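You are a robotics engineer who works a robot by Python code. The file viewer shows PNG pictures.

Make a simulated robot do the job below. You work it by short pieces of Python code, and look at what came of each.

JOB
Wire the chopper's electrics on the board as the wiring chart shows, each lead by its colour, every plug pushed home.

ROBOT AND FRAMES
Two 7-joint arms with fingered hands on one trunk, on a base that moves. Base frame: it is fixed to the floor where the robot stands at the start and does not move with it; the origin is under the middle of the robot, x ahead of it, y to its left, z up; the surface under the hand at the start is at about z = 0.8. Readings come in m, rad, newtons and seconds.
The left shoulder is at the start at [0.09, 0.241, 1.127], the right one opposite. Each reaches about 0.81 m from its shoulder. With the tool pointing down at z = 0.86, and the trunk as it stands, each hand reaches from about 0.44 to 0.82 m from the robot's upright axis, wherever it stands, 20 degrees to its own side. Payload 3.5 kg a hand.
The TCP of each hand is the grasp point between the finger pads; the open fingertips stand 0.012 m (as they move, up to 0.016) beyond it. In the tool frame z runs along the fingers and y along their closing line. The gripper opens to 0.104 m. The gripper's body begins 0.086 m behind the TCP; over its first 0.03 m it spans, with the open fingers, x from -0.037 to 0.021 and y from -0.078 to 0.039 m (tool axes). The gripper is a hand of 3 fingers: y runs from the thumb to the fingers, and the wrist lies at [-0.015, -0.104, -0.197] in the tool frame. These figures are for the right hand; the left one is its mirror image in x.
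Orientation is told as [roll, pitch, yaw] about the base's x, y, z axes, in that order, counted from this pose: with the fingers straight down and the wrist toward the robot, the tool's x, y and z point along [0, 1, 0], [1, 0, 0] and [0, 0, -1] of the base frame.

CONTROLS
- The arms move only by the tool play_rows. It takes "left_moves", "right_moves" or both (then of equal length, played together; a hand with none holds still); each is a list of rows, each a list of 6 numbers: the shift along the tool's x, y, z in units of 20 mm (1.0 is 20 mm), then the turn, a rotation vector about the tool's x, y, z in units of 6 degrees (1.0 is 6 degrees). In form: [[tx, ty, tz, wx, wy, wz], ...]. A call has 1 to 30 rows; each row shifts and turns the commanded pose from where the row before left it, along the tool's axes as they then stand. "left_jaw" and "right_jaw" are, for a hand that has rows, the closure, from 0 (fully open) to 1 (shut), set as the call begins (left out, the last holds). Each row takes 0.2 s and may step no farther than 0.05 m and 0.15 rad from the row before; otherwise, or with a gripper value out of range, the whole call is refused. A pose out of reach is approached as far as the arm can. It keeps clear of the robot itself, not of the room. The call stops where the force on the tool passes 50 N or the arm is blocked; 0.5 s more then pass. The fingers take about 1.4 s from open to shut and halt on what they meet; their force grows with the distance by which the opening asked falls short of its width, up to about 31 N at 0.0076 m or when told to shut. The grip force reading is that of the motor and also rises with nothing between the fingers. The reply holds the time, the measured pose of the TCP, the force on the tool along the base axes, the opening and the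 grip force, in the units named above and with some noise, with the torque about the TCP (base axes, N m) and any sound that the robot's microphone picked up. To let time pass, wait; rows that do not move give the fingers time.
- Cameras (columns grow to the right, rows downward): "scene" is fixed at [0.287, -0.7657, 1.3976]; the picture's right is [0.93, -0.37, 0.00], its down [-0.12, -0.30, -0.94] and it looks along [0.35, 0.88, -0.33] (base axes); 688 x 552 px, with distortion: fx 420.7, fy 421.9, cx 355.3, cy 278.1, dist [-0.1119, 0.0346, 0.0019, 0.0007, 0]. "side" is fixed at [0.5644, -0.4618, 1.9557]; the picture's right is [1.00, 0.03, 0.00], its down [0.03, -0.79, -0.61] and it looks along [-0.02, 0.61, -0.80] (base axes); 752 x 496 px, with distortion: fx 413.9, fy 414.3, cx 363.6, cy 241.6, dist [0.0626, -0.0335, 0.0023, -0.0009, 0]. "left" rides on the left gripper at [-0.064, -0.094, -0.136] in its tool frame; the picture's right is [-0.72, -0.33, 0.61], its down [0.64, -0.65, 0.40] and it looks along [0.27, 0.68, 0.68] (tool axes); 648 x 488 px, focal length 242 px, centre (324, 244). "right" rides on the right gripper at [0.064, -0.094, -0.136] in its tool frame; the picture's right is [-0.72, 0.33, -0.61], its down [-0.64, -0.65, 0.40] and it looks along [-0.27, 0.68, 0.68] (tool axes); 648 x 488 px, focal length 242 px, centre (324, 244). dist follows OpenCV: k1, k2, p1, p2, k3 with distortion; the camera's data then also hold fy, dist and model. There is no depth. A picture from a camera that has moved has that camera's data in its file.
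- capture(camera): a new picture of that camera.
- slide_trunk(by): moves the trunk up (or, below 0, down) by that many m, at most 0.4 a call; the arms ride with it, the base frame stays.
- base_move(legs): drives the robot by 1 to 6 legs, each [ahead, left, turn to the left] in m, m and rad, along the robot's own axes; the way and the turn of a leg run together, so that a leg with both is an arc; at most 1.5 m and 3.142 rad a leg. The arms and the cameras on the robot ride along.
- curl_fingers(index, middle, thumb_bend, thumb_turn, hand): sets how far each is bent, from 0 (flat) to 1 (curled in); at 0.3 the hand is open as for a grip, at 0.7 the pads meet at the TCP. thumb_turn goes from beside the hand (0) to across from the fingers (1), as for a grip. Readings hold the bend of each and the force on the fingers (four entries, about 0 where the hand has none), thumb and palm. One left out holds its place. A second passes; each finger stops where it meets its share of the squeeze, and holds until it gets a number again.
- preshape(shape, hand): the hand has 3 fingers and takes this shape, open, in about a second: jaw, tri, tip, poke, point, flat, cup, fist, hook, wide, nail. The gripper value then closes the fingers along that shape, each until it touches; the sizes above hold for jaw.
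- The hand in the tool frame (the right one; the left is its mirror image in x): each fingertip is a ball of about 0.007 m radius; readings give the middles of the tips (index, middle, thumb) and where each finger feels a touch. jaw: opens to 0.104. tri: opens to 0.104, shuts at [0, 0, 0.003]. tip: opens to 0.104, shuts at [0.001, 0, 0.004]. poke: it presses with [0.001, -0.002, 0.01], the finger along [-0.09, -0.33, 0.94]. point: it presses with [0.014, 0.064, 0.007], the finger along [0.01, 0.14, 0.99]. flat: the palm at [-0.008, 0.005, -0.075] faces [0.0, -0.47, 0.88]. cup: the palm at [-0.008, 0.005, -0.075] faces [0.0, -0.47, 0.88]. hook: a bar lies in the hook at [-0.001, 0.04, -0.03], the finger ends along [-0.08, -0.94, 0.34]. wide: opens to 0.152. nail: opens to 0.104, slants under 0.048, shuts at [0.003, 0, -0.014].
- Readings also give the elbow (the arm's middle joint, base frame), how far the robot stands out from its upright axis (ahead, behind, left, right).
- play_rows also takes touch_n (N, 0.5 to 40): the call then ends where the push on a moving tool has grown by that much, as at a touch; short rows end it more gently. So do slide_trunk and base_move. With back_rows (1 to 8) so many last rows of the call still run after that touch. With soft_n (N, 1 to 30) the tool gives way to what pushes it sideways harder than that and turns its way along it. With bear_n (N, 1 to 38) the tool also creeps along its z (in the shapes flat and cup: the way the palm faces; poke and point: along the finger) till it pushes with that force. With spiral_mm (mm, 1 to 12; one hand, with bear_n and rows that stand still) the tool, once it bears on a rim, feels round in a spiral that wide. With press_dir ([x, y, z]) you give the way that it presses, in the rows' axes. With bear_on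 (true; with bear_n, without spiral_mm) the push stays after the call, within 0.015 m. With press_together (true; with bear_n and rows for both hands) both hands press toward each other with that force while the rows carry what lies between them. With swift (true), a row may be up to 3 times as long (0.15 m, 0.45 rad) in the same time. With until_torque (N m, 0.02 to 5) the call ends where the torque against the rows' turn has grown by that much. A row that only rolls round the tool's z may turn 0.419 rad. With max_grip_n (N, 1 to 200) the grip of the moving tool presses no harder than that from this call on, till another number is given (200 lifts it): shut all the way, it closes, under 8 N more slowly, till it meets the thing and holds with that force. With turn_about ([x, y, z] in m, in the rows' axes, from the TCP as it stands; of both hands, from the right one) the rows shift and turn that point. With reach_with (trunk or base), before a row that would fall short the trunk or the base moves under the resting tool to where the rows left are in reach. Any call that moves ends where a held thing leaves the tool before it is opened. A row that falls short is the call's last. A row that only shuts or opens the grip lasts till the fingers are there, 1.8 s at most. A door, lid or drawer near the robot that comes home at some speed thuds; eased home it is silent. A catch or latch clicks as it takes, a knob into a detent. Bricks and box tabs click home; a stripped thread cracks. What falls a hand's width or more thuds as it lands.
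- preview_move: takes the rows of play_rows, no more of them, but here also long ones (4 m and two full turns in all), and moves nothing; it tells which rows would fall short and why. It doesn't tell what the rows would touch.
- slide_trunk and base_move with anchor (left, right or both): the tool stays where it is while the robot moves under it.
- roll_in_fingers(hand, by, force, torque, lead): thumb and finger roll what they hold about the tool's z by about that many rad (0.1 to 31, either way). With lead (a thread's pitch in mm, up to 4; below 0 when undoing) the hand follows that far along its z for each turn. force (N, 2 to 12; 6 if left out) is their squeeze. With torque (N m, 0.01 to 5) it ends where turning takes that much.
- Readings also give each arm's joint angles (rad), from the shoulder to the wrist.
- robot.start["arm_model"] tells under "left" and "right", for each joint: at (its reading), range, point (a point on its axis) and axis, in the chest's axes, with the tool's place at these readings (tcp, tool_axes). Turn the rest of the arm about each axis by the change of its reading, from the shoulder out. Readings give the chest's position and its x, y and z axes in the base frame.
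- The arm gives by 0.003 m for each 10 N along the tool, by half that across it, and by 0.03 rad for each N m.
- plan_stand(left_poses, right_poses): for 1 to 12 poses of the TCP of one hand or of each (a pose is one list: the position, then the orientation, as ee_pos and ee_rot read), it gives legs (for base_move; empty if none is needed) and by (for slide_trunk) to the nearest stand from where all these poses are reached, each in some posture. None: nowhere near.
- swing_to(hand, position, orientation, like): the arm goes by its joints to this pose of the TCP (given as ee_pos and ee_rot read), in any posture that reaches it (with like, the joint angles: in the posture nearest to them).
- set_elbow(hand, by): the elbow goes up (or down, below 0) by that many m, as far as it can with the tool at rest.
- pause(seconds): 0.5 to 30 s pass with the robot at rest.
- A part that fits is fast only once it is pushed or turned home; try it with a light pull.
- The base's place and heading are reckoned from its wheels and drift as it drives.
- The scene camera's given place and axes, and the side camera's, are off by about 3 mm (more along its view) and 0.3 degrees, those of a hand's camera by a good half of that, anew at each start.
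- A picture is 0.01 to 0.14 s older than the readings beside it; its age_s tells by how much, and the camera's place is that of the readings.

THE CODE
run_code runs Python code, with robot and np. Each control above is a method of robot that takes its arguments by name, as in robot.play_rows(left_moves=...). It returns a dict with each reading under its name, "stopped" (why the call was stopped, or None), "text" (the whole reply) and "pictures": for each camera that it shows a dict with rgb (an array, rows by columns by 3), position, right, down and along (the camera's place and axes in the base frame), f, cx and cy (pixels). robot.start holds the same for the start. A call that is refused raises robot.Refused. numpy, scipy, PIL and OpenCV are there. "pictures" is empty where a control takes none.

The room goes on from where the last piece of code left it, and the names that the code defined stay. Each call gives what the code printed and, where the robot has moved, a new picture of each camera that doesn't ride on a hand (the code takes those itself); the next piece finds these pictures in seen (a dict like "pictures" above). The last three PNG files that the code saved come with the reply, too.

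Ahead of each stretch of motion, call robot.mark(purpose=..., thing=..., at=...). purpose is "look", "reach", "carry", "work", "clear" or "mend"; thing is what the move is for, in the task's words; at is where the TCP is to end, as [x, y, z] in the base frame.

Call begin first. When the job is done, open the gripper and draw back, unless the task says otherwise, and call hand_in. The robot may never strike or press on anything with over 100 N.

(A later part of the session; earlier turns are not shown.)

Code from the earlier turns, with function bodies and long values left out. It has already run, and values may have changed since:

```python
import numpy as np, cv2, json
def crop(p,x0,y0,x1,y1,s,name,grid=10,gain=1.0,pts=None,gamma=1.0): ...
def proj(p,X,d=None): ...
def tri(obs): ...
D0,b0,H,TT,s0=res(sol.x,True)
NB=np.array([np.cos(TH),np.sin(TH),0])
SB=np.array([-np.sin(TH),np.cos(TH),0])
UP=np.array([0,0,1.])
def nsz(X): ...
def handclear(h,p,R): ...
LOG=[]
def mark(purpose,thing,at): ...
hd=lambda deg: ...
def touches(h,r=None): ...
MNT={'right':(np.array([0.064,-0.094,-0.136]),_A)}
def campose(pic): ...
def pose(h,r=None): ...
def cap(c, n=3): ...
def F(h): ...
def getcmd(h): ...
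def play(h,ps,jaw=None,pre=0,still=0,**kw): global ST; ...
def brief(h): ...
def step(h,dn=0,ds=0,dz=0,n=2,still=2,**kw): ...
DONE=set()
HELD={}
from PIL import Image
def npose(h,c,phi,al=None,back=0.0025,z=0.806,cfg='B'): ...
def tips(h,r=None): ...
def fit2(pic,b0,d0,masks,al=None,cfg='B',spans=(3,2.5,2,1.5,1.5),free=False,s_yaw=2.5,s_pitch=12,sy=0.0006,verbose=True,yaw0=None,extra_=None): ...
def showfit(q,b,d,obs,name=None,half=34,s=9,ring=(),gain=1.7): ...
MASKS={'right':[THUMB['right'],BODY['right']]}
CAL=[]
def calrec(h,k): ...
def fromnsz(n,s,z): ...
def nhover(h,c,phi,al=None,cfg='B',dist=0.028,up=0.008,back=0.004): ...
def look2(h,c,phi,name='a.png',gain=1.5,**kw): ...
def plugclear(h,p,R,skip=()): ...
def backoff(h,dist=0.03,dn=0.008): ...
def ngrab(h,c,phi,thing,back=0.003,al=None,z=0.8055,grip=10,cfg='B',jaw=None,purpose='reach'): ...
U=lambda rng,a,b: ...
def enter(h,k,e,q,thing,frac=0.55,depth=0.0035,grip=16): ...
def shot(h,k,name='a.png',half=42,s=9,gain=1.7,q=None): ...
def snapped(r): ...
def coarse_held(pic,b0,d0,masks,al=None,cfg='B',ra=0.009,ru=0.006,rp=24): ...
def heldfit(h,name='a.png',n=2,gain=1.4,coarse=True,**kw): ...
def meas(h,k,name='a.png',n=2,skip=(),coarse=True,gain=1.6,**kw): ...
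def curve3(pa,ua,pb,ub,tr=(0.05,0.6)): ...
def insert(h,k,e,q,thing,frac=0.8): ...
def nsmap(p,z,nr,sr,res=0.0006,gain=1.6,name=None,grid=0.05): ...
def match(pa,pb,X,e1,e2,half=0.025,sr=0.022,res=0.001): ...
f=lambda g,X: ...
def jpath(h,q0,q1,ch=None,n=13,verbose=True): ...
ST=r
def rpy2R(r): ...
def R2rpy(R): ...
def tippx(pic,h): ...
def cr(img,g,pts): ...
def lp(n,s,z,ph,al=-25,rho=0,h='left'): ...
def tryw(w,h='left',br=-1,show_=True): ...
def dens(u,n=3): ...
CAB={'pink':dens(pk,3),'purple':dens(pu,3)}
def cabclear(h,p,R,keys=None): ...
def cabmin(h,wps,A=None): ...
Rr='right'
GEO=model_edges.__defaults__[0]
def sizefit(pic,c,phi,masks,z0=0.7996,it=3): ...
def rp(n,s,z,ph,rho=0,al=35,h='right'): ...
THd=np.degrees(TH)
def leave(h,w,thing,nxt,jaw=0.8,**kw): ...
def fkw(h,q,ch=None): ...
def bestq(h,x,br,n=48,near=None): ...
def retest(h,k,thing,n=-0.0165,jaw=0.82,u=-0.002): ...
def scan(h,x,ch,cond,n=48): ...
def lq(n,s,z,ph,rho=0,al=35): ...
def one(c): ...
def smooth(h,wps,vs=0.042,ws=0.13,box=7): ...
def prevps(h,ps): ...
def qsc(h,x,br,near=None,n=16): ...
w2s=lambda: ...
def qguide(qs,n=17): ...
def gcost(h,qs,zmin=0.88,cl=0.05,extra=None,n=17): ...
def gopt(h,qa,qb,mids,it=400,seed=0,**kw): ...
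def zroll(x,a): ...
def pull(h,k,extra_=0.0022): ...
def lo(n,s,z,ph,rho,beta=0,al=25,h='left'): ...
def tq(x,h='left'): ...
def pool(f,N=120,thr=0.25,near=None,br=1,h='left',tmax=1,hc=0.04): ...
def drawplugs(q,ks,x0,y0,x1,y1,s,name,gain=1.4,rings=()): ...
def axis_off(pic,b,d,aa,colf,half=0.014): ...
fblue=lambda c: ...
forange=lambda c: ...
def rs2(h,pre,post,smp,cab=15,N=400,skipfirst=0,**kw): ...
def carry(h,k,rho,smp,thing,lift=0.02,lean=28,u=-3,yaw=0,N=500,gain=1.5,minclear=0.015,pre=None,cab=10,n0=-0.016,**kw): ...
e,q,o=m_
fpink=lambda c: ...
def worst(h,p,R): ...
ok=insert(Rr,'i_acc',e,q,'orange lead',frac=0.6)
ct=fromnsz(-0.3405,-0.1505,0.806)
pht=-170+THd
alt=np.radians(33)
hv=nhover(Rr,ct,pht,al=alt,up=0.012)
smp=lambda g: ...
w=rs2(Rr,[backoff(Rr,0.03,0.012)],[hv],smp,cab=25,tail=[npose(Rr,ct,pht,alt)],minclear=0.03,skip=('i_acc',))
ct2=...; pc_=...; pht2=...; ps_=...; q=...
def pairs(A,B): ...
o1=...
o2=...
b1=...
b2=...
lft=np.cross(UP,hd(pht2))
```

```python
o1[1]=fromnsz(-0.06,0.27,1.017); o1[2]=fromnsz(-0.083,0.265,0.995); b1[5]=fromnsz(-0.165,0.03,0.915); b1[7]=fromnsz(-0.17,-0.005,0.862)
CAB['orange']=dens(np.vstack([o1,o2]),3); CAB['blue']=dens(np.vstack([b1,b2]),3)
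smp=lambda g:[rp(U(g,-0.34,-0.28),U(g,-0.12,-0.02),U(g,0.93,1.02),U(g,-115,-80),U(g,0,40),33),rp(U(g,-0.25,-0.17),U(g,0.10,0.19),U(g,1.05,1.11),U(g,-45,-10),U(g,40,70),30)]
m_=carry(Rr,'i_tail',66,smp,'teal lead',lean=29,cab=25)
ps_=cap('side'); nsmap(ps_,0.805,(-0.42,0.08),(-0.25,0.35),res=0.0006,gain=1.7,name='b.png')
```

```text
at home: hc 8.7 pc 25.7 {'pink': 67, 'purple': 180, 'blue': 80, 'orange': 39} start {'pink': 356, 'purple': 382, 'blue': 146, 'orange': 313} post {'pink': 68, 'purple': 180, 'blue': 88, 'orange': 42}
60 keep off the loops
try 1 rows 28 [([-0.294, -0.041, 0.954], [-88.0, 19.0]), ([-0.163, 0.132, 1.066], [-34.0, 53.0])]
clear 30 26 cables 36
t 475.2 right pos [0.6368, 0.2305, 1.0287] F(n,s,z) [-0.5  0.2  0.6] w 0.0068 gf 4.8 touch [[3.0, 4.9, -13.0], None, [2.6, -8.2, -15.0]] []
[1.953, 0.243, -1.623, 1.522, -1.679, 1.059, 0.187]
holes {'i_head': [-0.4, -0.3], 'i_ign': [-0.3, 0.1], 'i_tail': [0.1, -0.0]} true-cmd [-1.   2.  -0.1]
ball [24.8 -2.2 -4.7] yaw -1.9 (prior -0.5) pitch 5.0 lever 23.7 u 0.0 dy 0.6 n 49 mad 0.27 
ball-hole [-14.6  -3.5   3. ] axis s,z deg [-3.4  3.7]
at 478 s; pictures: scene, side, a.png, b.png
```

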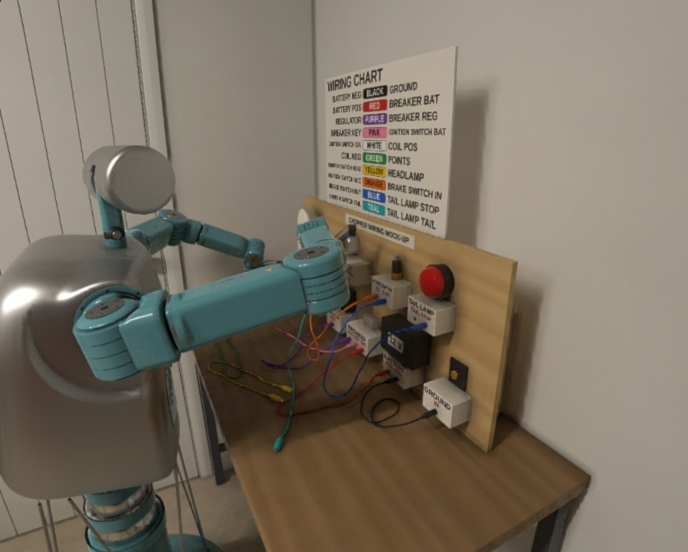

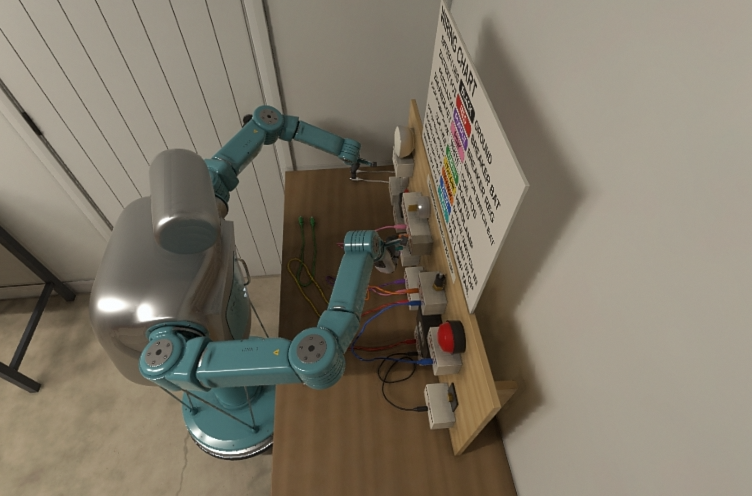

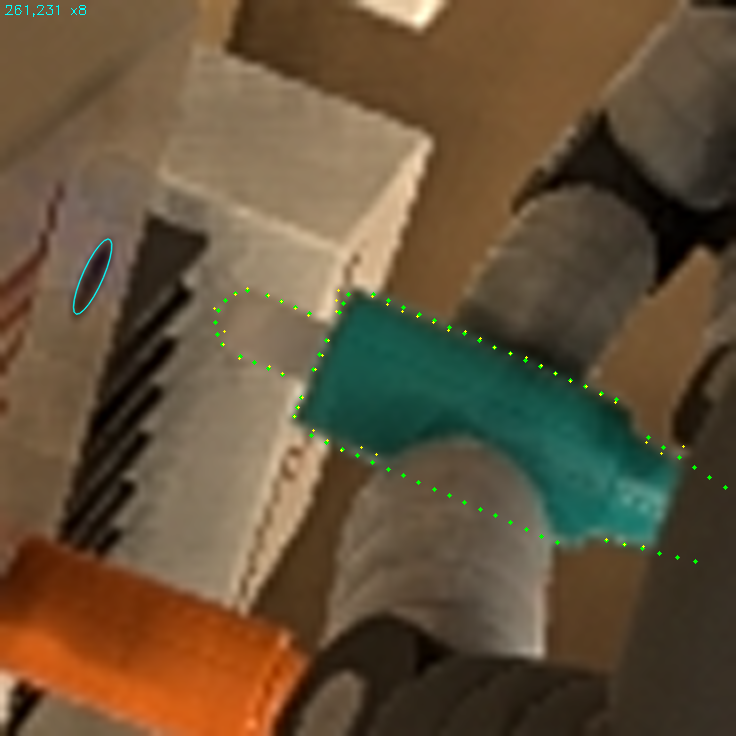

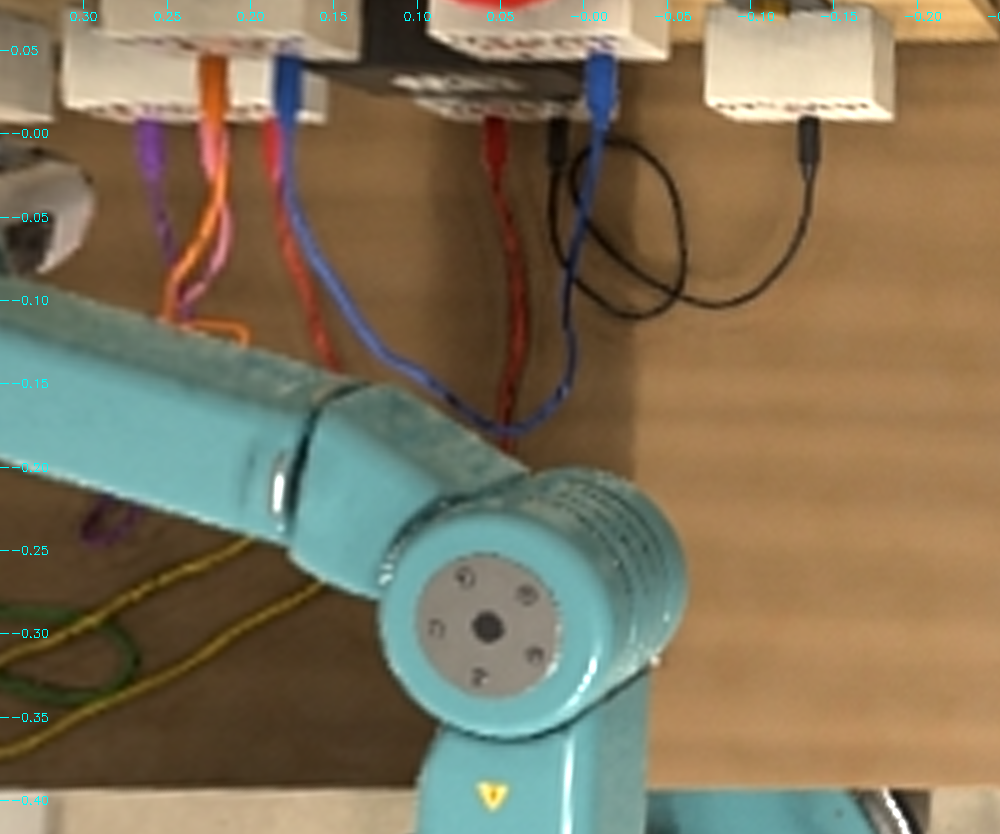

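```python
e,q,o=m_
ob,nb=axis_off(q,H['i_acc']+0.0068*NB,NB,-np.array([0.010,0.014,0.018,0.022,0.026]),forange); print('orange',(ob*1e3).round(1),(np.array([NB,SB,UP])@nb).round(2))
e=e-np.array([0,0,0.0006])
ok=insert(Rr,'i_tail',e,q,'teal lead',frac=0.7); print(ok,DONE)
```

```text
orange [-0.9 -0.1 -0.4 -0.7 -0.8] [-0.    0.75  0.66]
clear 9.1 23.0 every row is in reach
t 479.4 right pos [0.6492, 0.2357, 1.0263] F(n,s,z) [-3.4 -0.5 -0.4] w 0.0067 gf 10.2 touch [[2.8, 5.0, -13.6], None, [2.8, -7.9, -15.0]] []
   ff [6.5, 0.1, 0.1, 0.0, 6.0, 0.1]
t 480.7 right pos [0.6563, 0.2347, 1.0265] F(n,s,z) [-16.5   0.2  -1. ] w 0.0057 gf 30.1 touch [[3.0, 6.4, -13.6], None, [1.4, -6.3, -14.9]] []
{'h': 'right', 'k': 'i_tail', 'cmd': array([-8.1, -2.1,  0.3]), 'meas': array([-17.2,  -0.3,  -2.2]), 'F': array([-16.5,   0.2,  -1. ])}
False {'k_bat', 'bat_pos', 'k_reg', 'i_bat', 'ground', 'bat_neg', 't_stop', 'i_acc', 'k_key', 'b_in', 'reg', 'b_out'}
at 481 s; pictures: scene, side, a.png
```

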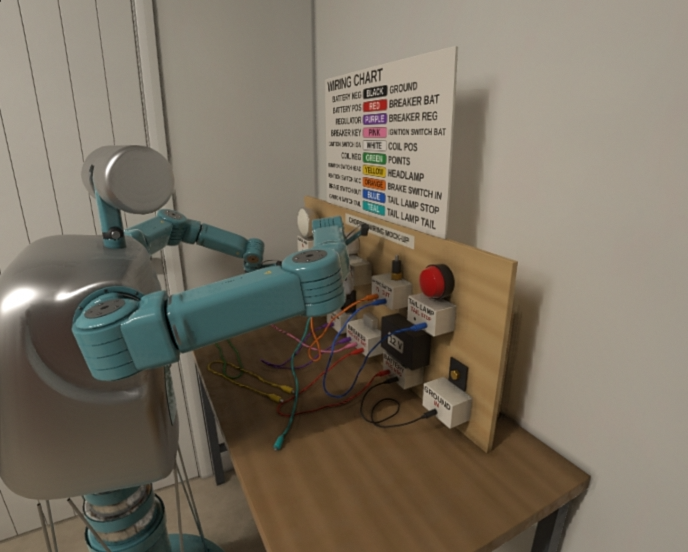

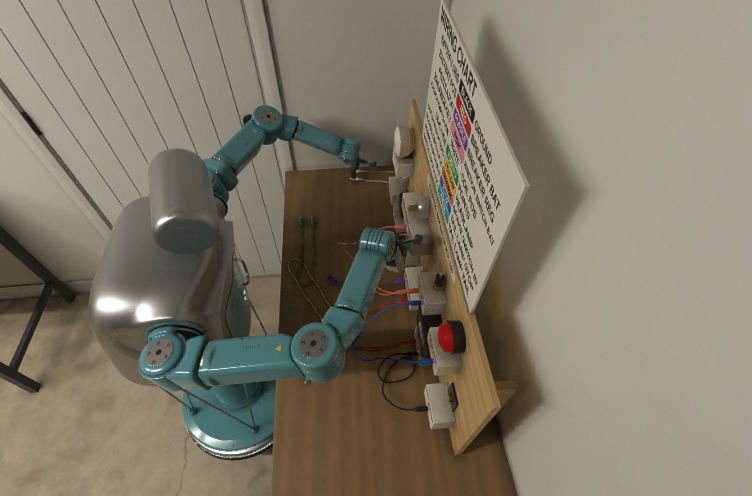

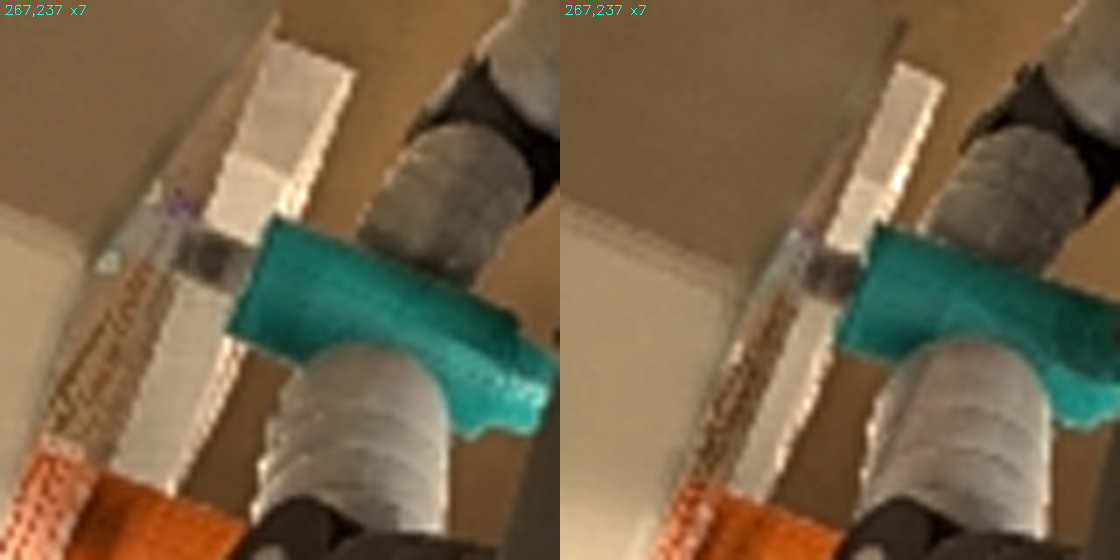

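```python
pic=cap(Rr,3); b,d=HELD[Rr]; b,d=coarse_held(pic,b-0.004*d,d,MASKS[Rr],ra=0.003,ru=0.003,rp=12); b,d,obs=fit2(pic,b,d,MASKS[Rr],spans=(2,1.5,1.5),al=np.radians(25)); showfit(pic,b,d,obs,'a.png',half=46,s=8,ring=[H['i_tail']],gain=1.5)
p_,R_=campose(pic); print('ball-hole',((nsz(p_+R_@b)-nsz(H['i_tail']))*1e3).round(1),'axis',np.degrees(np.array([SB,UP])@R_@d).round(1),F(Rr))
for c in CAL[-14:]: print(c['h'],c['k'],c['cmd'],c['meas'],c['F'])
```

```text
ball [19.1 -1.1 -6.2] yaw -2.3 (prior -9.5) pitch -6.4 lever 18.8 u 1.1 dy 0.5 n 44 mad 0.36 
ball-hole [[ 3.   0.5 -2.8]] axis [ 6.  -1.7] [-16.5   0.2  -1. ]
right bat_neg [-13.7 -10.3   8.1] [-15.3 -10.5   7.7] [-0.4 -2.   0.9]
right bat_neg [-15.6  -1.9   3.1] [-16.   -1.6   1. ] [ 4.4 -2.   0.1]
right b_out [-5.4 -1.9  3.5] [-15.5  -0.8   2. ] [-15.1  -2.3  -2. ]
right b_out [-13.4  -1.7   3.6] [-15.   -1.8   1.9] [-2.7  0.3 -1.4]
right b_out [-17.3  -1.6   4.1] [-17.1  -2.1   1.2] [5.6 0.5 0.5]
right t_stop [-9.6 -3.1  4.5] [-16.4  -2.7   1.9] [-18.8  -1.4  -0.5]
right t_stop [-18.3  -3.1   4.1] [-16.9  -3.4   2. ] [ 0.7  0.3 -2. ]
right t_stop [-19.3  -3.1   4.1] [-18.3  -2.7   2.5] [ 4.3 -0.3 -2.3]
left b_in [-5.3  0.7  1. ] [-11.3   0.1   1.3] [-14.4  -1.9  -0.2]
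left b_in [-13.3  -0.8   0.7] [-12.6  -1.2   1.4] [ 1.1 -1.9 -0.2]
left b_in [-14.4  -0.8   1. ] [-14.3  -0.5   1.5] [ 3.7 -1.   0.7]
right i_acc [-4.9 -1.   1.6] [-13.4  -0.2  -0.3] [-15.3  -1.8  -2.4]
right i_acc [-14.3  -0.    1.3] [-14.9   0.7   1.2] [3.9 1.7 2. ]
right i_tail [-8.1 -2.1  0.3] [-17.2  -0.3  -2.2] [-16.5   0.2  -1. ]
at 481 s; pictures: a.png
```

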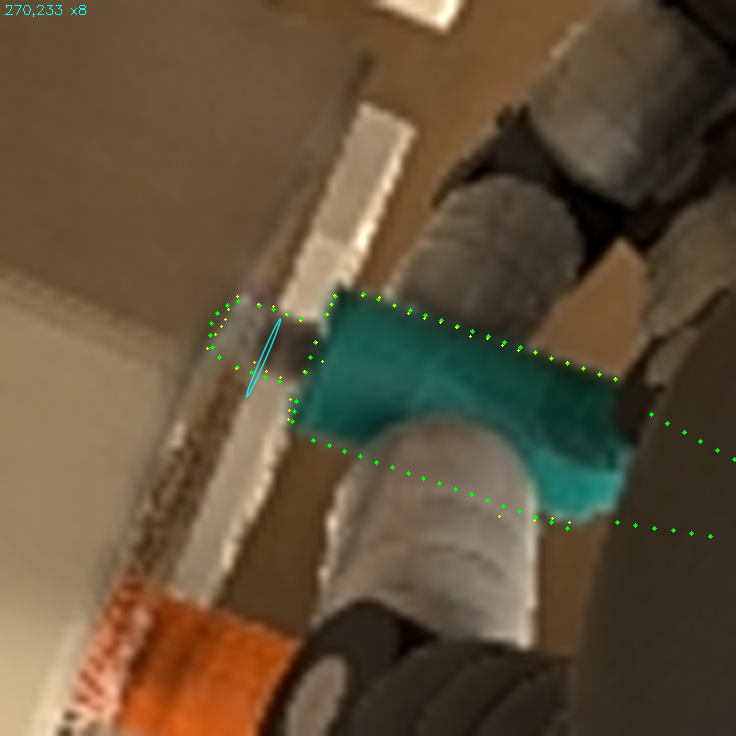

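```python
HELD[Rr]=(b,d); mark('work','teal lead',getcmd(Rr)[0]+0.003*NB)
p,R=getcmd(Rr); r=play(Rr,[(p,R),(p+0.0022*SB+0.0017*UP,R),(p+0.0022*SB+0.0017*UP+0.003*NB,R)],still=1,max_grip_n=30); brief(Rr); calrec(Rr,'i_tail'); print(ST['right_finger forces'])
im=[shot(Rr,'i_tail',None,half=40,s=7)]
if snapped(r): print('held',pull(Rr,'i_tail')); im.append(shot(Rr,'i_tail',None,half=40,s=7))
Image.fromarray(np.hstack(im)).save('a.png')
```

```text
t 481.4 right pos [0.6574, 0.2371, 1.0268] F(n,s,z) [-20.7  -3.4  -2.8] w 0.0056 gf 29.4 touch [[3.9, 6.5, -14.9], None, [0.6, -5.2, -16.2]] []
{'h': 'right', 'k': 'i_tail', 'cmd': array([-5.2,  0.4,  1.6]), 'meas': array([-16.9,   1. ,  -2. ]), 'F': array([-20.7,  -3.4,  -2.8])}
[29.3, 0.0, 0.1, 0.0, 28.4, 0.0]
at 481 s; pictures: scene, side, a.png
```

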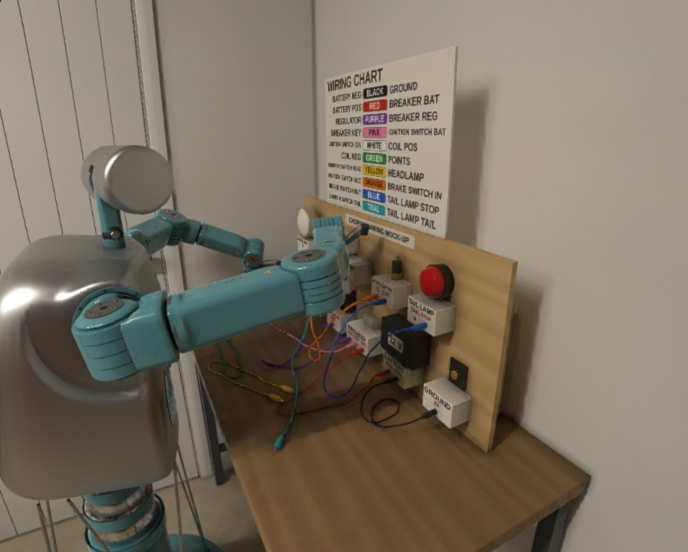

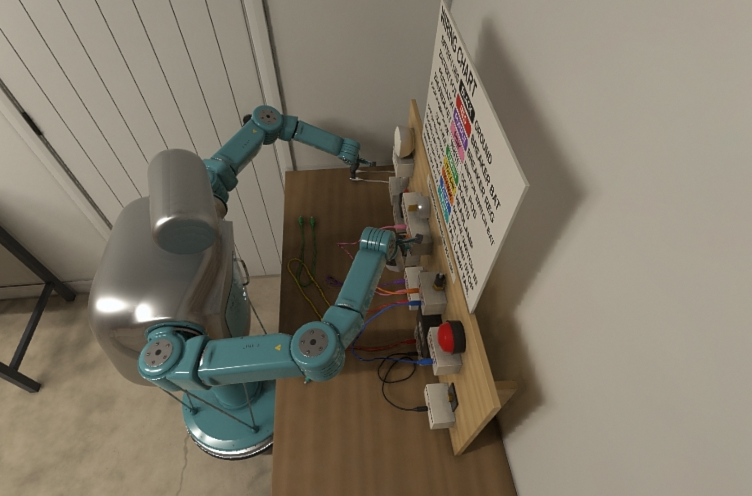

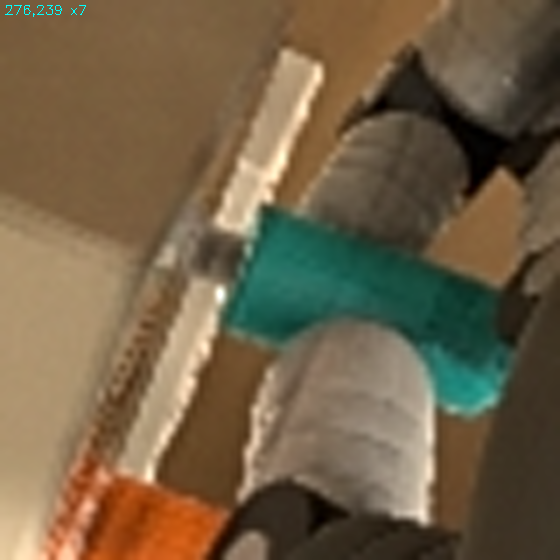

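```python
import inspect
names=['push','step','aim','meas','retest','insert','pull','leave','carry','ngrab','nhover','heldfit','locate','shot','calrec','move','play','hold','mark','instgt','inspose','backoff','rs2','rsearch','axis_off','drawplugs','look2','sizefit','localmap','nsmap','crop','cap','rp','lq','tp','prev','xprev']
pr=cap('right'); 
from PIL import Image
Image.fromarray(np.clip(pr['rgb']*1.4,0,255).astype(np.uint8)).resize((1296,976),Image.LANCZOS).save('a.png')
shot(Rr,'i_tail','b.png',q=pr)
```

```text
at 481 s; pictures: a.png, b.png
```

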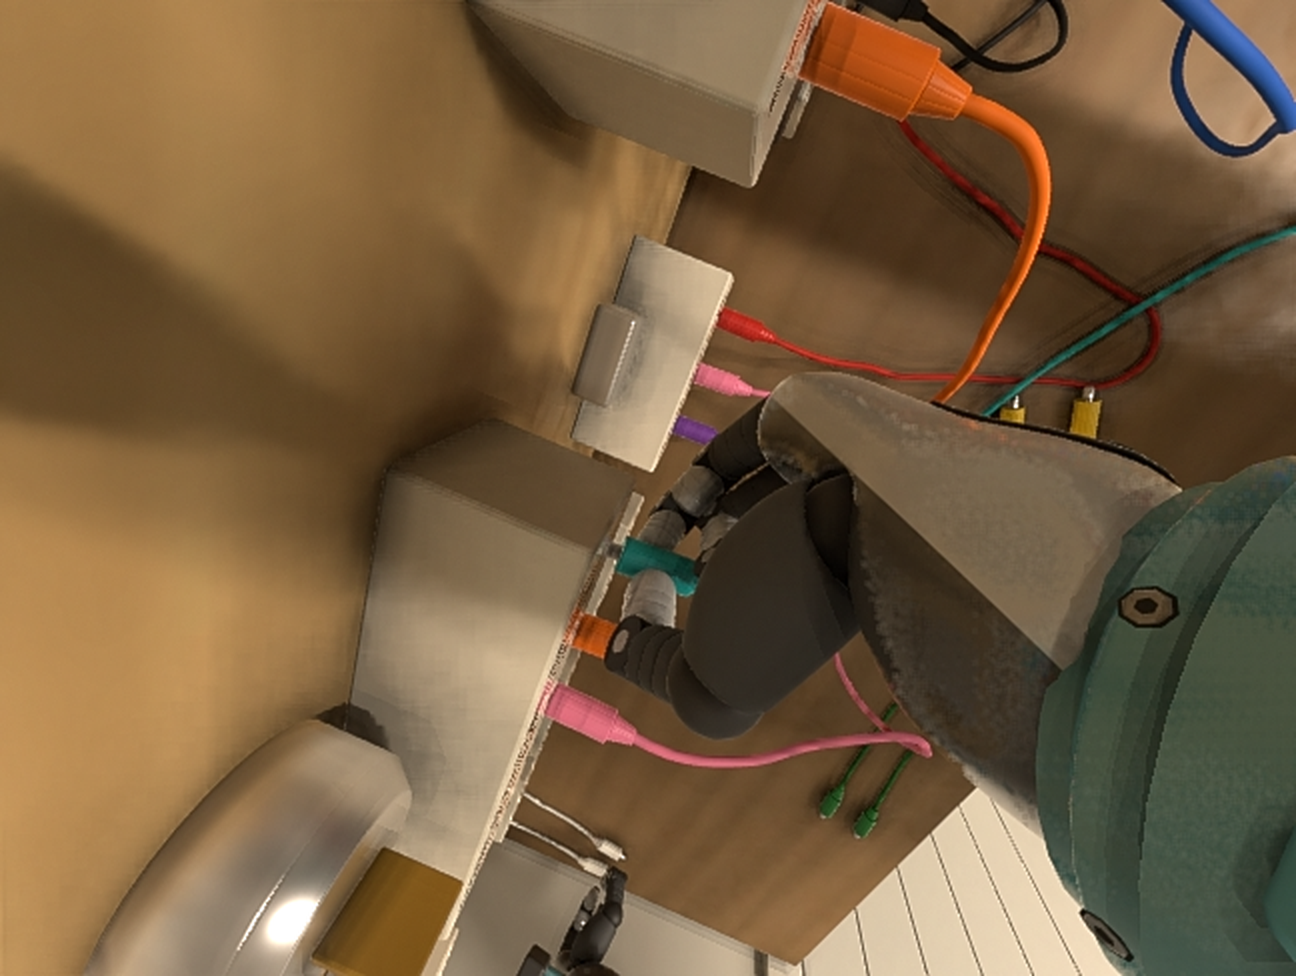

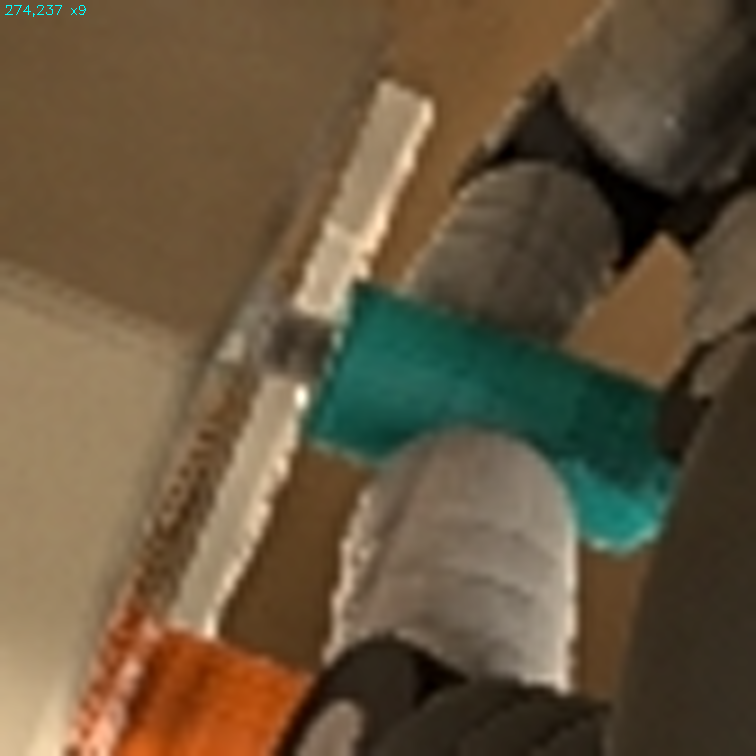

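```python
for c in CAL[-30:]: print(c['h'],c['k'],c['cmd'],c['meas'],c['F'])
ps_=cap('scene',6); pd_=cap('side',6)
for p_,nm in((ps_,'a.png'),(pd_,'b.png')):
    u=proj(p_,H['i_tail'])[0]; print(u)
    crop(p_,int(u[0])-30,int(u[1])-25,int(u[0])+30,int(u[1])+25,14,nm,gain=1.5,pts=[u])
```

```text
right k_bat [-6.6 -0.8  1.7] [-12.6   0.   -0.2] [-8.8 -0.7 -1.3]
right k_bat [-13.6  -0.1   1.7] [-14.1   1.2   0.9] [ 3.4 -0.9 -1. ]
right k_key [-4.8  0.4  6.6] [-11.7  -0.8   5.2] [-14.3  -3.5  -1.8]
right k_key [-12.5   0.4   5.9] [-12.2   0.1   4.5] [ 4.2  0.4 -3. ]
right k_reg [-9.9 -0.8  5.6] [-16.3  -2.    5.2] [-15.1  -2.   -1.5]
right k_reg [-6.   0.   6.2] [-12.   -1.2   4.2] [-15.7  -5.3  -1. ]
right k_reg [-14.1  -1.7   5.2] [-13.8  -2.4   3.9] [ 4.6  0.7 -2.4]
right reg [-9.6 -7.4  5.1] [-18.1  -6.1   4.3] [-15.2  -1.8  -1.2]
right reg [-18.4  -7.2   5.9] [-18.7  -5.6   6. ] [ 3.5  3.1 -0.2]
right i_bat [-7.  -5.2  3.8] [-15.3  -4.1   2.7] [-14.8  -2.3  -0.7]
right i_bat [-15.9  -4.7   3.4] [-15.9  -2.9   2.2] [-0.9 -0.5 -1.7]
right ground [-9.3 -2.1  2.9] [-17.   -3.2   0.9] [-17.6   2.2   1.3]
right ground [-19.1  -1.5   2.9] [-17.9  -1.9   1.6] [ 2.8 -0.6 -0.6]
right bat_neg [-5.  -6.5  4.8] [-11.1  -7.    4.5] [-14.1  -0.2   3.9]
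right bat_neg [-13.7 -10.3   8.1] [-15.3 -10.5   7.7] [-0.4 -2.   0.9]
right bat_neg [-15.6  -1.9   3.1] [-16.   -1.6   1. ] [ 4.4 -2.   0.1]
right b_out [-5.4 -1.9  3.5] [-15.5  -0.8   2. ] [-15.1  -2.3  -2. ]
right b_out [-13.4  -1.7   3.6] [-15.   -1.8   1.9] [-2.7  0.3 -1.4]
right b_out [-17.3  -1.6   4.1] [-17.1  -2.1   1.2] [5.6 0.5 0.5]
right t_stop [-9.6 -3.1  4.5] [-16.4  -2.7   1.9] [-18.8  -1.4  -0.5]
right t_stop [-18.3  -3.1   4.1] [-16.9  -3.4   2. ] [ 0.7  0.3 -2. ]
right t_stop [-19.3  -3.1   4.1] [-18.3  -2.7   2.5] [ 4.3 -0.3 -2.3]
left b_in [-5.3  0.7  1. ] [-11.3   0.1   1.3] [-14.4  -1.9  -0.2]
left b_in [-13.3  -0.8   0.7] [-12.6  -1.2   1.4] [ 1.1 -1.9 -0.2]
left b_in [-14.4  -0.8   1. ] [-14.3  -0.5   1.5] [ 3.7 -1.   0.7]
right i_acc [-4.9 -1.   1.6] [-13.4  -0.2  -0.3] [-15.3  -1.8  -2.4]
right i_acc [-14.3  -0.    1.3] [-14.9   0.7   1.2] [3.9 1.7 2. ]
right i_tail [-8.1 -2.1  0.3] [-17.2  -0.3  -2.2] [-16.5   0.2  -1. ]
right i_tail [-5.2  0.4  1.6] [-16.9   1.   -2. ] [-20.7  -3.4  -2.8]
[349.14678498 278.69776642]
[409.61325918 246.78827116]
at 481 s; pictures: a.png, b.png
```

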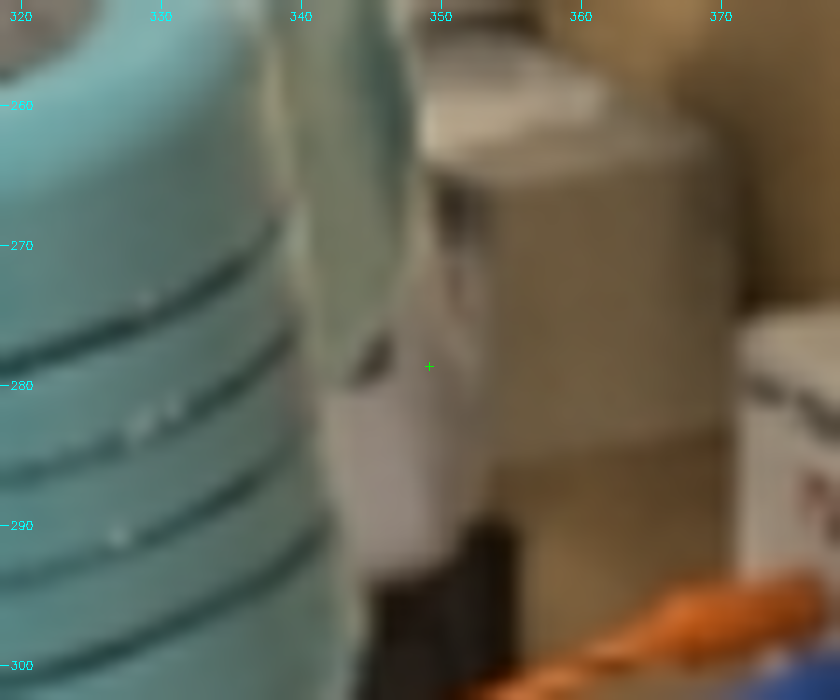

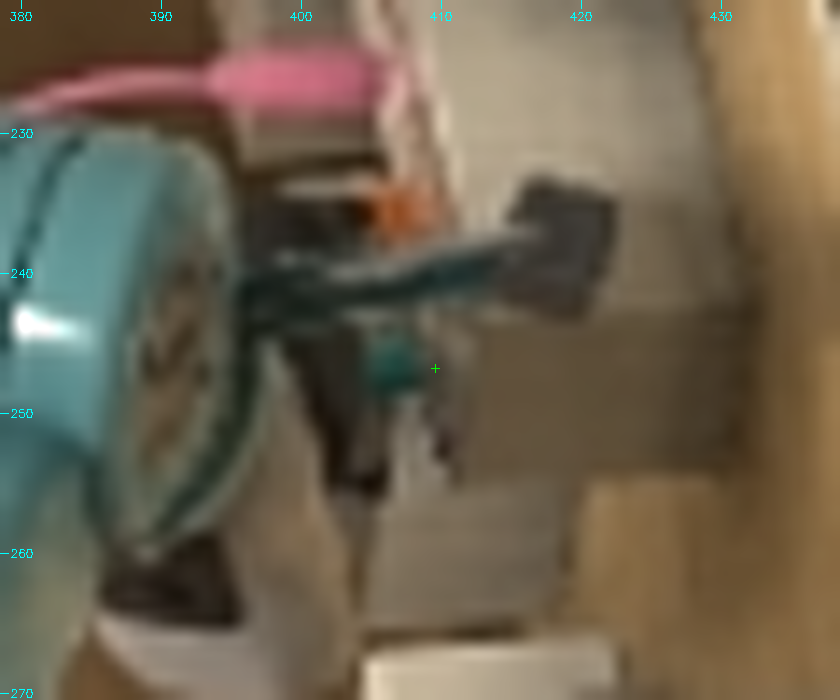

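```python
print(ST['text'])
p,R=pose(Rr)[:2]; print('hc',handclear(Rr,p,R),'pc',plugclear(Rr,p,R))
b0,d0=HELD[Rr]
e,q,o=meas(Rr,'i_tail',coarse=True)
print(HELD[Rr],b0,d0)
for l in LOG[-6:]:
    print(l.get('right_finger forces'), np.round(l['right_ft_force'],1), l.get('right_ft_torque'), [x for x in l['text'].split('\n') if 'sound' in x.lower() or 'snap' in x.lower()])
```

```text
time: 481.4
left_ee_pos: [0.4881, 0.7264, 0.8345]
left_ee_rot: [0.051, 0.002, 1.546]
left_ft_force: [-0.6, -0.6, -0.1]
left_wrist_torque: [-0.01, -0.02, -0.03]
left_gripper_width: 0.0203
left_finger_force: 0.0
left_shape: nail
left_bend: [0.72, 0.93, 0.5, 1.0]
left_finger forces: [0.0, 0.0, 0.1, 0.1, 0.1, 0.0]
left_fingertips: [[-0.002, 0.0173, -0.0138], [0.0089, -0.0032, -0.0469], [-0.0017, -0.018, -0.0147]]
left_joint angles: [1.934, 1.14, -2.171, 1.363, -2.068, 1.292, -1.326]
left_elbow: [0.2265, 0.6043, 1.1411]
right_ee_pos: [0.6574, 0.2371, 1.0268]
right_ee_rot: [0.371, 1.154, -1.531]
right_ft_force: [-20.2, -5.8, -2.8]
right_wrist_torque: [0.07, -0.03, -0.28]
right_gripper_width: 0.0056
right_finger_force: 29.4
right_shape: nail
right_bend: [0.75, 1.0, 1.0, 1.0]
right_finger forces: [29.3, 0.0, 0.1, 0.0, 28.4, 0.0]
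right_fingertips: [[0.0035, 0.0091, -0.0137], [-0.0086, -0.0031, -0.0578], [-0.0016, -0.0104, -0.017]]
right_touch: [[0.0039, 0.0065, -0.0149], -, [0.0006, -0.0052, -0.0162]]
right_joint angles: [1.915, 0.183, -1.583, 1.318, -1.564, 1.087, -0.024]
right_elbow: [0.4649, -0.1409, 1.1752]
right joints allow a turn about the tool's z of: [6.283, -1.396]
trunk travel left (down, up): [-0.228, 0.526]
robot x, y, heading: [0.0516, 0.0748, 0.113]
stands out: [0.639, 0.24, 0.651, 0.33]
chest position: [0.1163, 0.0854, 1.1341]
chest axes: [[0.975, 0.1149, -0.1902], [-0.1169, 0.9931, 0.0004], [0.189, 0.0219, 0.9817]]
hc 0.00798635366750738 pc 0.019905503390352963
no holes seen
ball [17.9  0.3 -6.2] yaw 1.4 (prior -8.9) pitch 0.1 lever 17.8 u 1.8 dy 0.6 n 45 mad 0.27 
ball-hole [ 0.7  1.  -3.4] axis s,z deg [ 7.6 -6.7]
(array([ 0.01785708,  0.00033407, -0.00615839]), array([0.82028045, 0.02380399, 0.57146596])) [ 0.01908257 -0.00113152 -0.00616175] [ 0.85273014 -0.04096707  0.52074275]
[1.5, 3.1, 0.1, 0.1, 1.5, 0.0] [ 0.9 -0.9  5.5] None []
[8.6, 0.0, 0.0, 0.0, 9.8, 0.0] [ 0.5 -0.5  4.1] None []
[5.3, 0.0, 0.1, 0.1, 4.9, 0.1] [-0.5  0.1  0.6] None []
[6.5, 0.1, 0.1, 0.0, 6.0, 0.1] [-3.3 -0.9 -0.4] None []
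[25.7, 0.0, 0.0, 0.1, 28.1, 0.1] [-16.4  -1.7  -1. ] None []
[29.3, 0.0, 0.1, 0.0, 28.4, 0.0] [-20.2  -5.8  -2.8] None []
at 481 s; pictures: a.png
```

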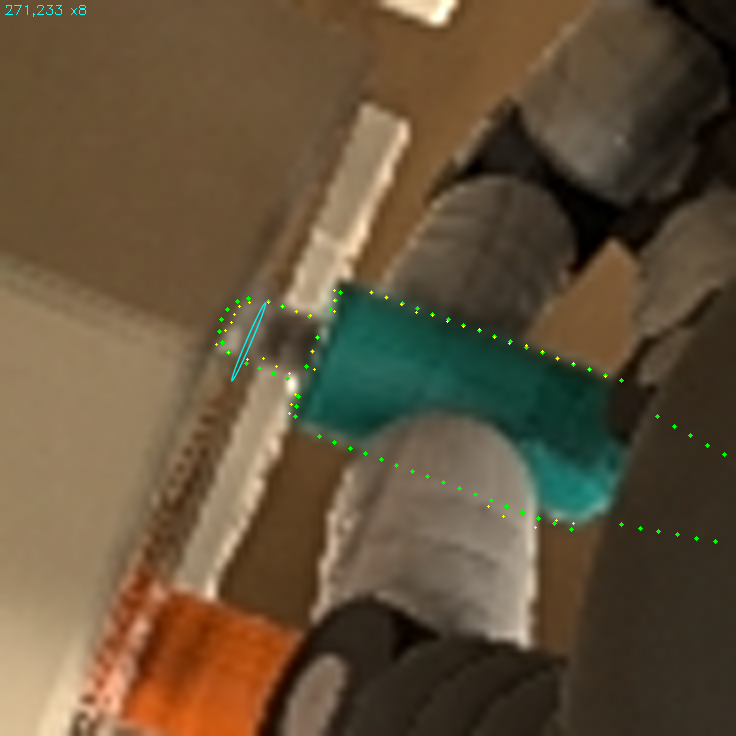

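```python
print(nsz(q['position'])-nsz(H['i_tail']))
drawplugs(q,['i_acc','i_bat','b_in','k_bat','k_key','k_reg'],250,0,490,380,3,'a.png',rings=['i_tail'])
```

```text
[[-0.00989764 -0.08626085  0.13862521]]
at 481 s; pictures: a.png
```

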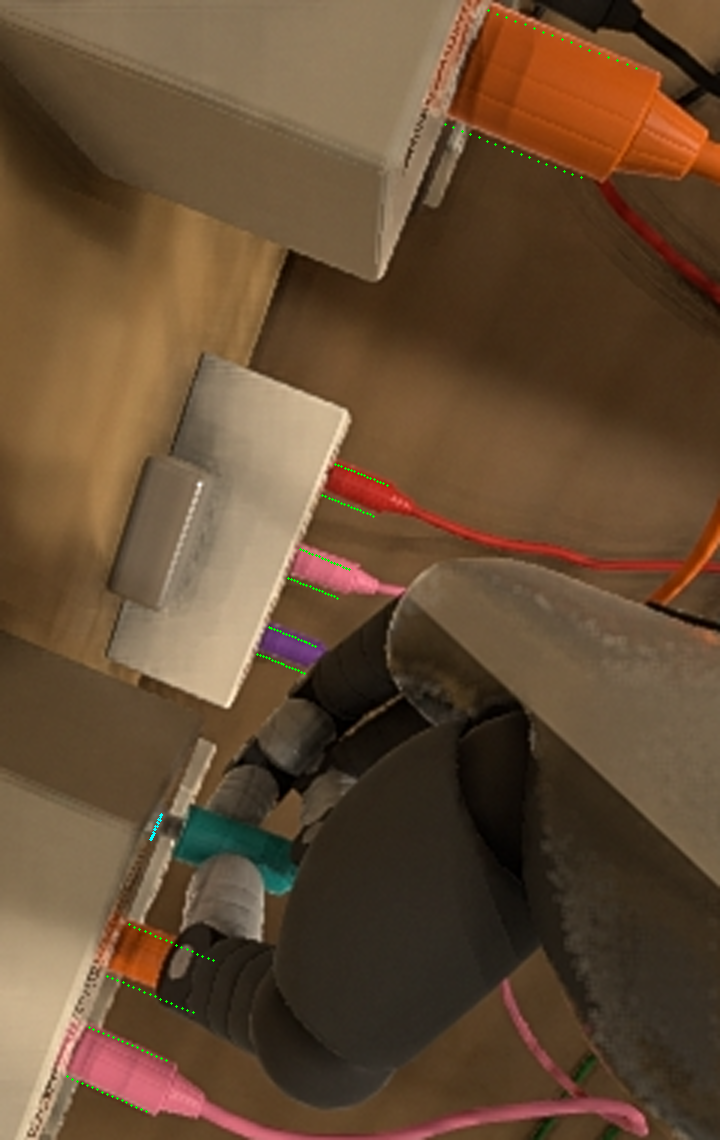

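```python
COLF={'orange':lambda c:np.clip(c[:,0]-1.6*c[:,1]-0*c[:,2],0,None),'pink':lambda c:np.clip(c[:,2]-0.8*c[:,1],0,None)+np.clip(c[:,0]-1.5*c[:,1],0,None)*0.3,'red':lambda c:np.clip(c[:,0]-2.2*c[:,1],0,None),'purple':lambda c:np.clip(c[:,2]-c[:,1],0,None),'blue':lambda c:np.clip(c[:,2]-c[:,0],0,None),'teal':lambda c:np.clip(c[:,1]-c[:,0],0,None)}
def plugfix(q,items,sig=0.0015,sigr=0.003):
    """camera shift (s,z) and turn about the board's normal from the seated plugs"""
    A=[];y=[];eye=np.array(q['position'])
    for k,col,aa in items:
        off,nrm=axis_off(q,H[k],-NB,aa,COLF[col],half=0.011); v=H[k]-NB*np.mean(aa)-eye; dist=np.linalg.norm(v)
        print(k,(off*1e3).round(2),'nrm s,z',np.round([nrm@SB,nrm[2]],2),'dist %.3f'%dist)
        s_=0.0004+0.002*dist if dist<0.25 else 0.001
        A.append(np.array([-(nrm@SB),-nrm[2],-(np.cross(NB,v)@nrm)])/s_); y.append(np.mean(off)/s_)
    A=np.vstack(A+[np.diag([1/sig,1/sig,1/sigr])]); y=np.array(y+[0,0,0]); x=np.linalg.lstsq(A,y,rcond=None)[0]
    print('cam shift s,z mm',(x[:2]*1e3).round(2),'rot deg %.2f'%np.degrees(x[2]),'res',(A@x-y).round(1)); return x
x=plugfix(q,[('b_in','orange',[0.008,0.012,0.016,0.02]),('i_acc','orange',[0.004,0.006,0.008]),('i_bat','pink',[0.008,0.012,0.016,0.02]),('k_bat','red',[0.008,0.012,0.016,0.02]),('k_key','pink',[0.008,0.012,0.016,0.02]),('k_reg','purple',[0.008,0.012,0.016])])
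print('true-cmd',((nsz(campose(q)[0])-nsz(getcmd(Rr)[0]))[0]*1e3).round(1))
```

```text
b_in [1.35 1.33 1.11 1.15] nrm s,z [-0.93  0.36] dist 0.149
i_acc [0.7  0.85 1.02] nrm s,z [-0.75 -0.66] dist 0.185
i_bat [-0.02 -0.08 -0.14 -0.29] nrm s,z [-0.66 -0.75] dist 0.210
k_bat [2.11 1.97 1.93 1.94] nrm s,z [-1.   -0.04] dist 0.314
k_key [2.53 2.8  3.03 3.23] nrm s,z [-0.99 -0.15] dist 0.317
k_reg [2.22 2.49 2.68] nrm s,z [-0.97 -0.26] dist 0.324
cam shift s,z mm [ 1.07 -0.66] rot deg 0.14 res [ 0.5 -0.   1.1 -0.2 -1.1 -0.8  0.7 -0.4  0.8]
true-cmd [-13.4   0.2  -3.1]
at 481 s; pictures: none, as the robot has not moved
```

```python
p,R=getcmd(Rr); mark('mend','teal lead',p-0.021*NB)
r=step(Rr,dn=-0.021,ds=-0.001,dz=0.002,n=3,still=0,max_grip_n=30); calrec(Rr,'i_tail')
e,q,o=meas(Rr,'i_tail',coarse=True)
x=plugfix(q,[('b_in','orange',[0.008,0.012,0.016,0.02]),('i_acc','orange',[0.004,0.006,0.008]),('i_bat','pink',[0.008,0.012,0.016,0.02]),('k_bat','red',[0.008,0.012,0.016,0.02]),('k_key','pink',[0.008,0.012,0.016,0.02]),('k_reg','purple',[0.008,0.012,0.016])])
print('true-cmd',((nsz(campose(q)[0])-nsz(getcmd(Rr)[0]))[0]*1e3).round(1)); print(tips(Rr)*1e3, touches(Rr))
```

```text
t 482.5 right pos [0.6468, 0.2339, 1.0297] F(n,s,z) [-0.2 -0.3 -0.5] w 0.0046 gf 13.0 touch [[3.2, 5.6, -14.1], None, [1.8, -5.9, -16.3]] []
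{'h': 'right', 'k': 'i_tail', 'cmd': array([-25.3,  -1.4,   3.6]), 'meas': array([-26.3,  -0.7,   1.6]), 'F': array([-0.2, -0.3, -0.5])}
holes {'i_ign': [-0.6, 0.1], 'i_tail': [0.0, 0.0]} true-cmd [-1.8  1.2 -1.9]
ball [20.7  0.4 -2.5] yaw 0.5 (prior -6.6) pitch 2.9 lever 21.7 u -1.0 dy 0.5 n 43 mad 0.14 
ball-hole [-4.6  2.6 -1.1] axis s,z deg [ 5.3 -4.5]
b_in [0.58 0.56 0.51 0.35] nrm s,z [-0.94  0.35] dist 0.151
i_acc [-0.34 -0.34 -0.05] nrm s,z [-0.76 -0.65] dist 0.188
i_bat [-0.93 -1.1  -1.26 -1.4 ] nrm s,z [-0.67 -0.75] dist 0.213
k_bat [0.9  0.96 0.89 0.72] nrm s,z [-1.   -0.04] dist 0.317
k_key [1.69 1.78 1.89 2.07] nrm s,z [-0.99 -0.15] dist 0.320
k_reg [1.2  1.23 1.45] nrm s,z [-0.97 -0.26] dist 0.328
cam shift s,z mm [ 0.29 -1.06] rot deg 0.10 res [ 0.6  0.1  1.1 -0.1 -1.2 -0.7  0.2 -0.7  0.6]
true-cmd [-1.8  1.2 -1.9]
[[  3.5   9.1 -13.7]
 [ -9.   -2.1 -59. ]
 [  0.8  -9.7 -17.4]] [array([ 0.0032,  0.0056, -0.0141]), None, array([ 0.0018, -0.0059, -0.0163])]
at 484 s; pictures: scene, side, a.png
```

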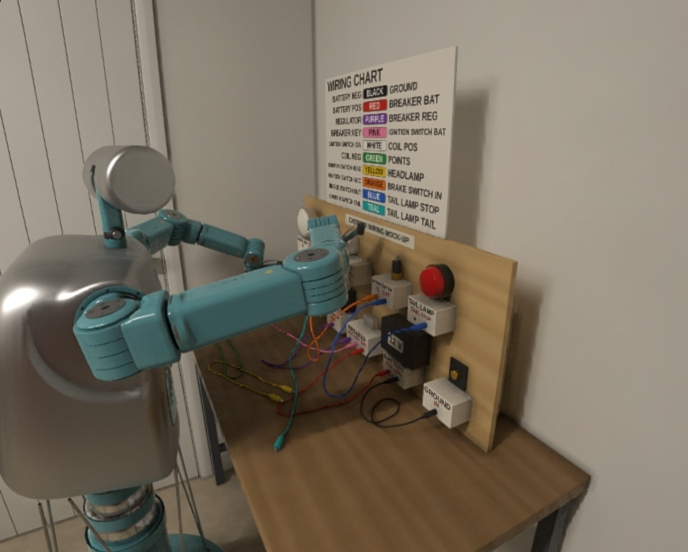

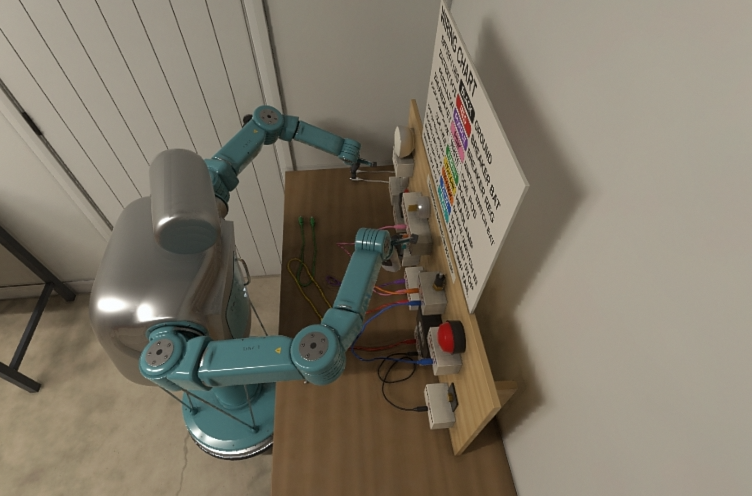

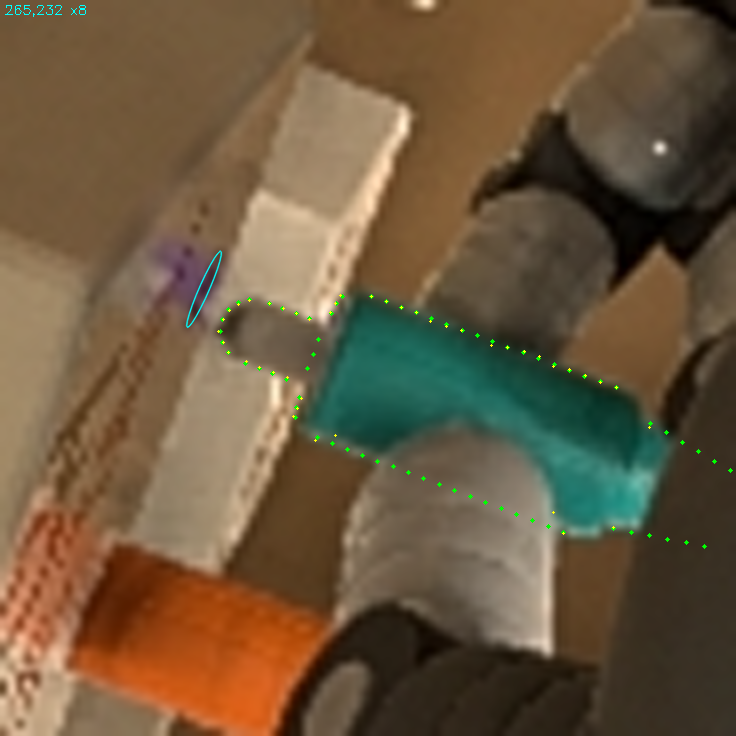

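```python
q2=dict(q); q2['position']=q['position']+x[0]*SB+x[1]*UP
b,d=HELD[Rr]; c0=b-0.0217*d; a=np.radians(-2.0); dd=np.array([d[0],0,d[2]]); dd/=np.linalg.norm(dd); d2=np.cos(a)*dd+np.array([0,np.sin(a),0]); 
eye=MNT[Rr][0]
# keep the ball on its ray
b2=c0+0.0217*d2; ray=(b-eye)/np.linalg.norm(b-eye); b2=eye+ray*((b2-eye)@ray); d2=(b2-c0)/np.linalg.norm(b2-c0); print(b2*1e3,d2)
HELD[Rr]=(b2,d2); p,R=campose(q2); e2=(nsz(p+R@b2)-nsz(H['i_tail']))[0]; print(e2*1e3,np.degrees(np.array([SB,UP])@R@d2))
r=enter(Rr,'i_tail',e2,q2,'teal lead',frac=0.8,grip=24,depth=0.003); calrec(Rr,'i_tail'); shot(Rr,'i_tail')
```

```text
[20.87367865  0.08295723 -2.95346176] [ 0.8571654  -0.00480866  0.51501879]
[-4.64331576  2.65718768 -1.67094616] [ 4.59643908 -3.35386422]
clear 5.6 25.8 every row is in reach
t 485.4 right pos [0.6516, 0.2349, 1.0309] F(n,s,z) [-3.6  0.5 -1.6] w 0.0052 gf 18.3 touch [[3.3, 5.6, -13.5], None, [0.1, -6.6, -15.5]] []
   ff [12.0, 0.0, 0.1, 0.0, 12.0, 0.0]
{'h': 'right', 'k': 'i_tail', 'cmd': array([-17.7,  -1.3,   4.8]), 'meas': array([-23.8,   0.9,   2.7]), 'F': array([-3.6,  0.5, -1.6])}
at 485 s; pictures: scene, side, a.png
```

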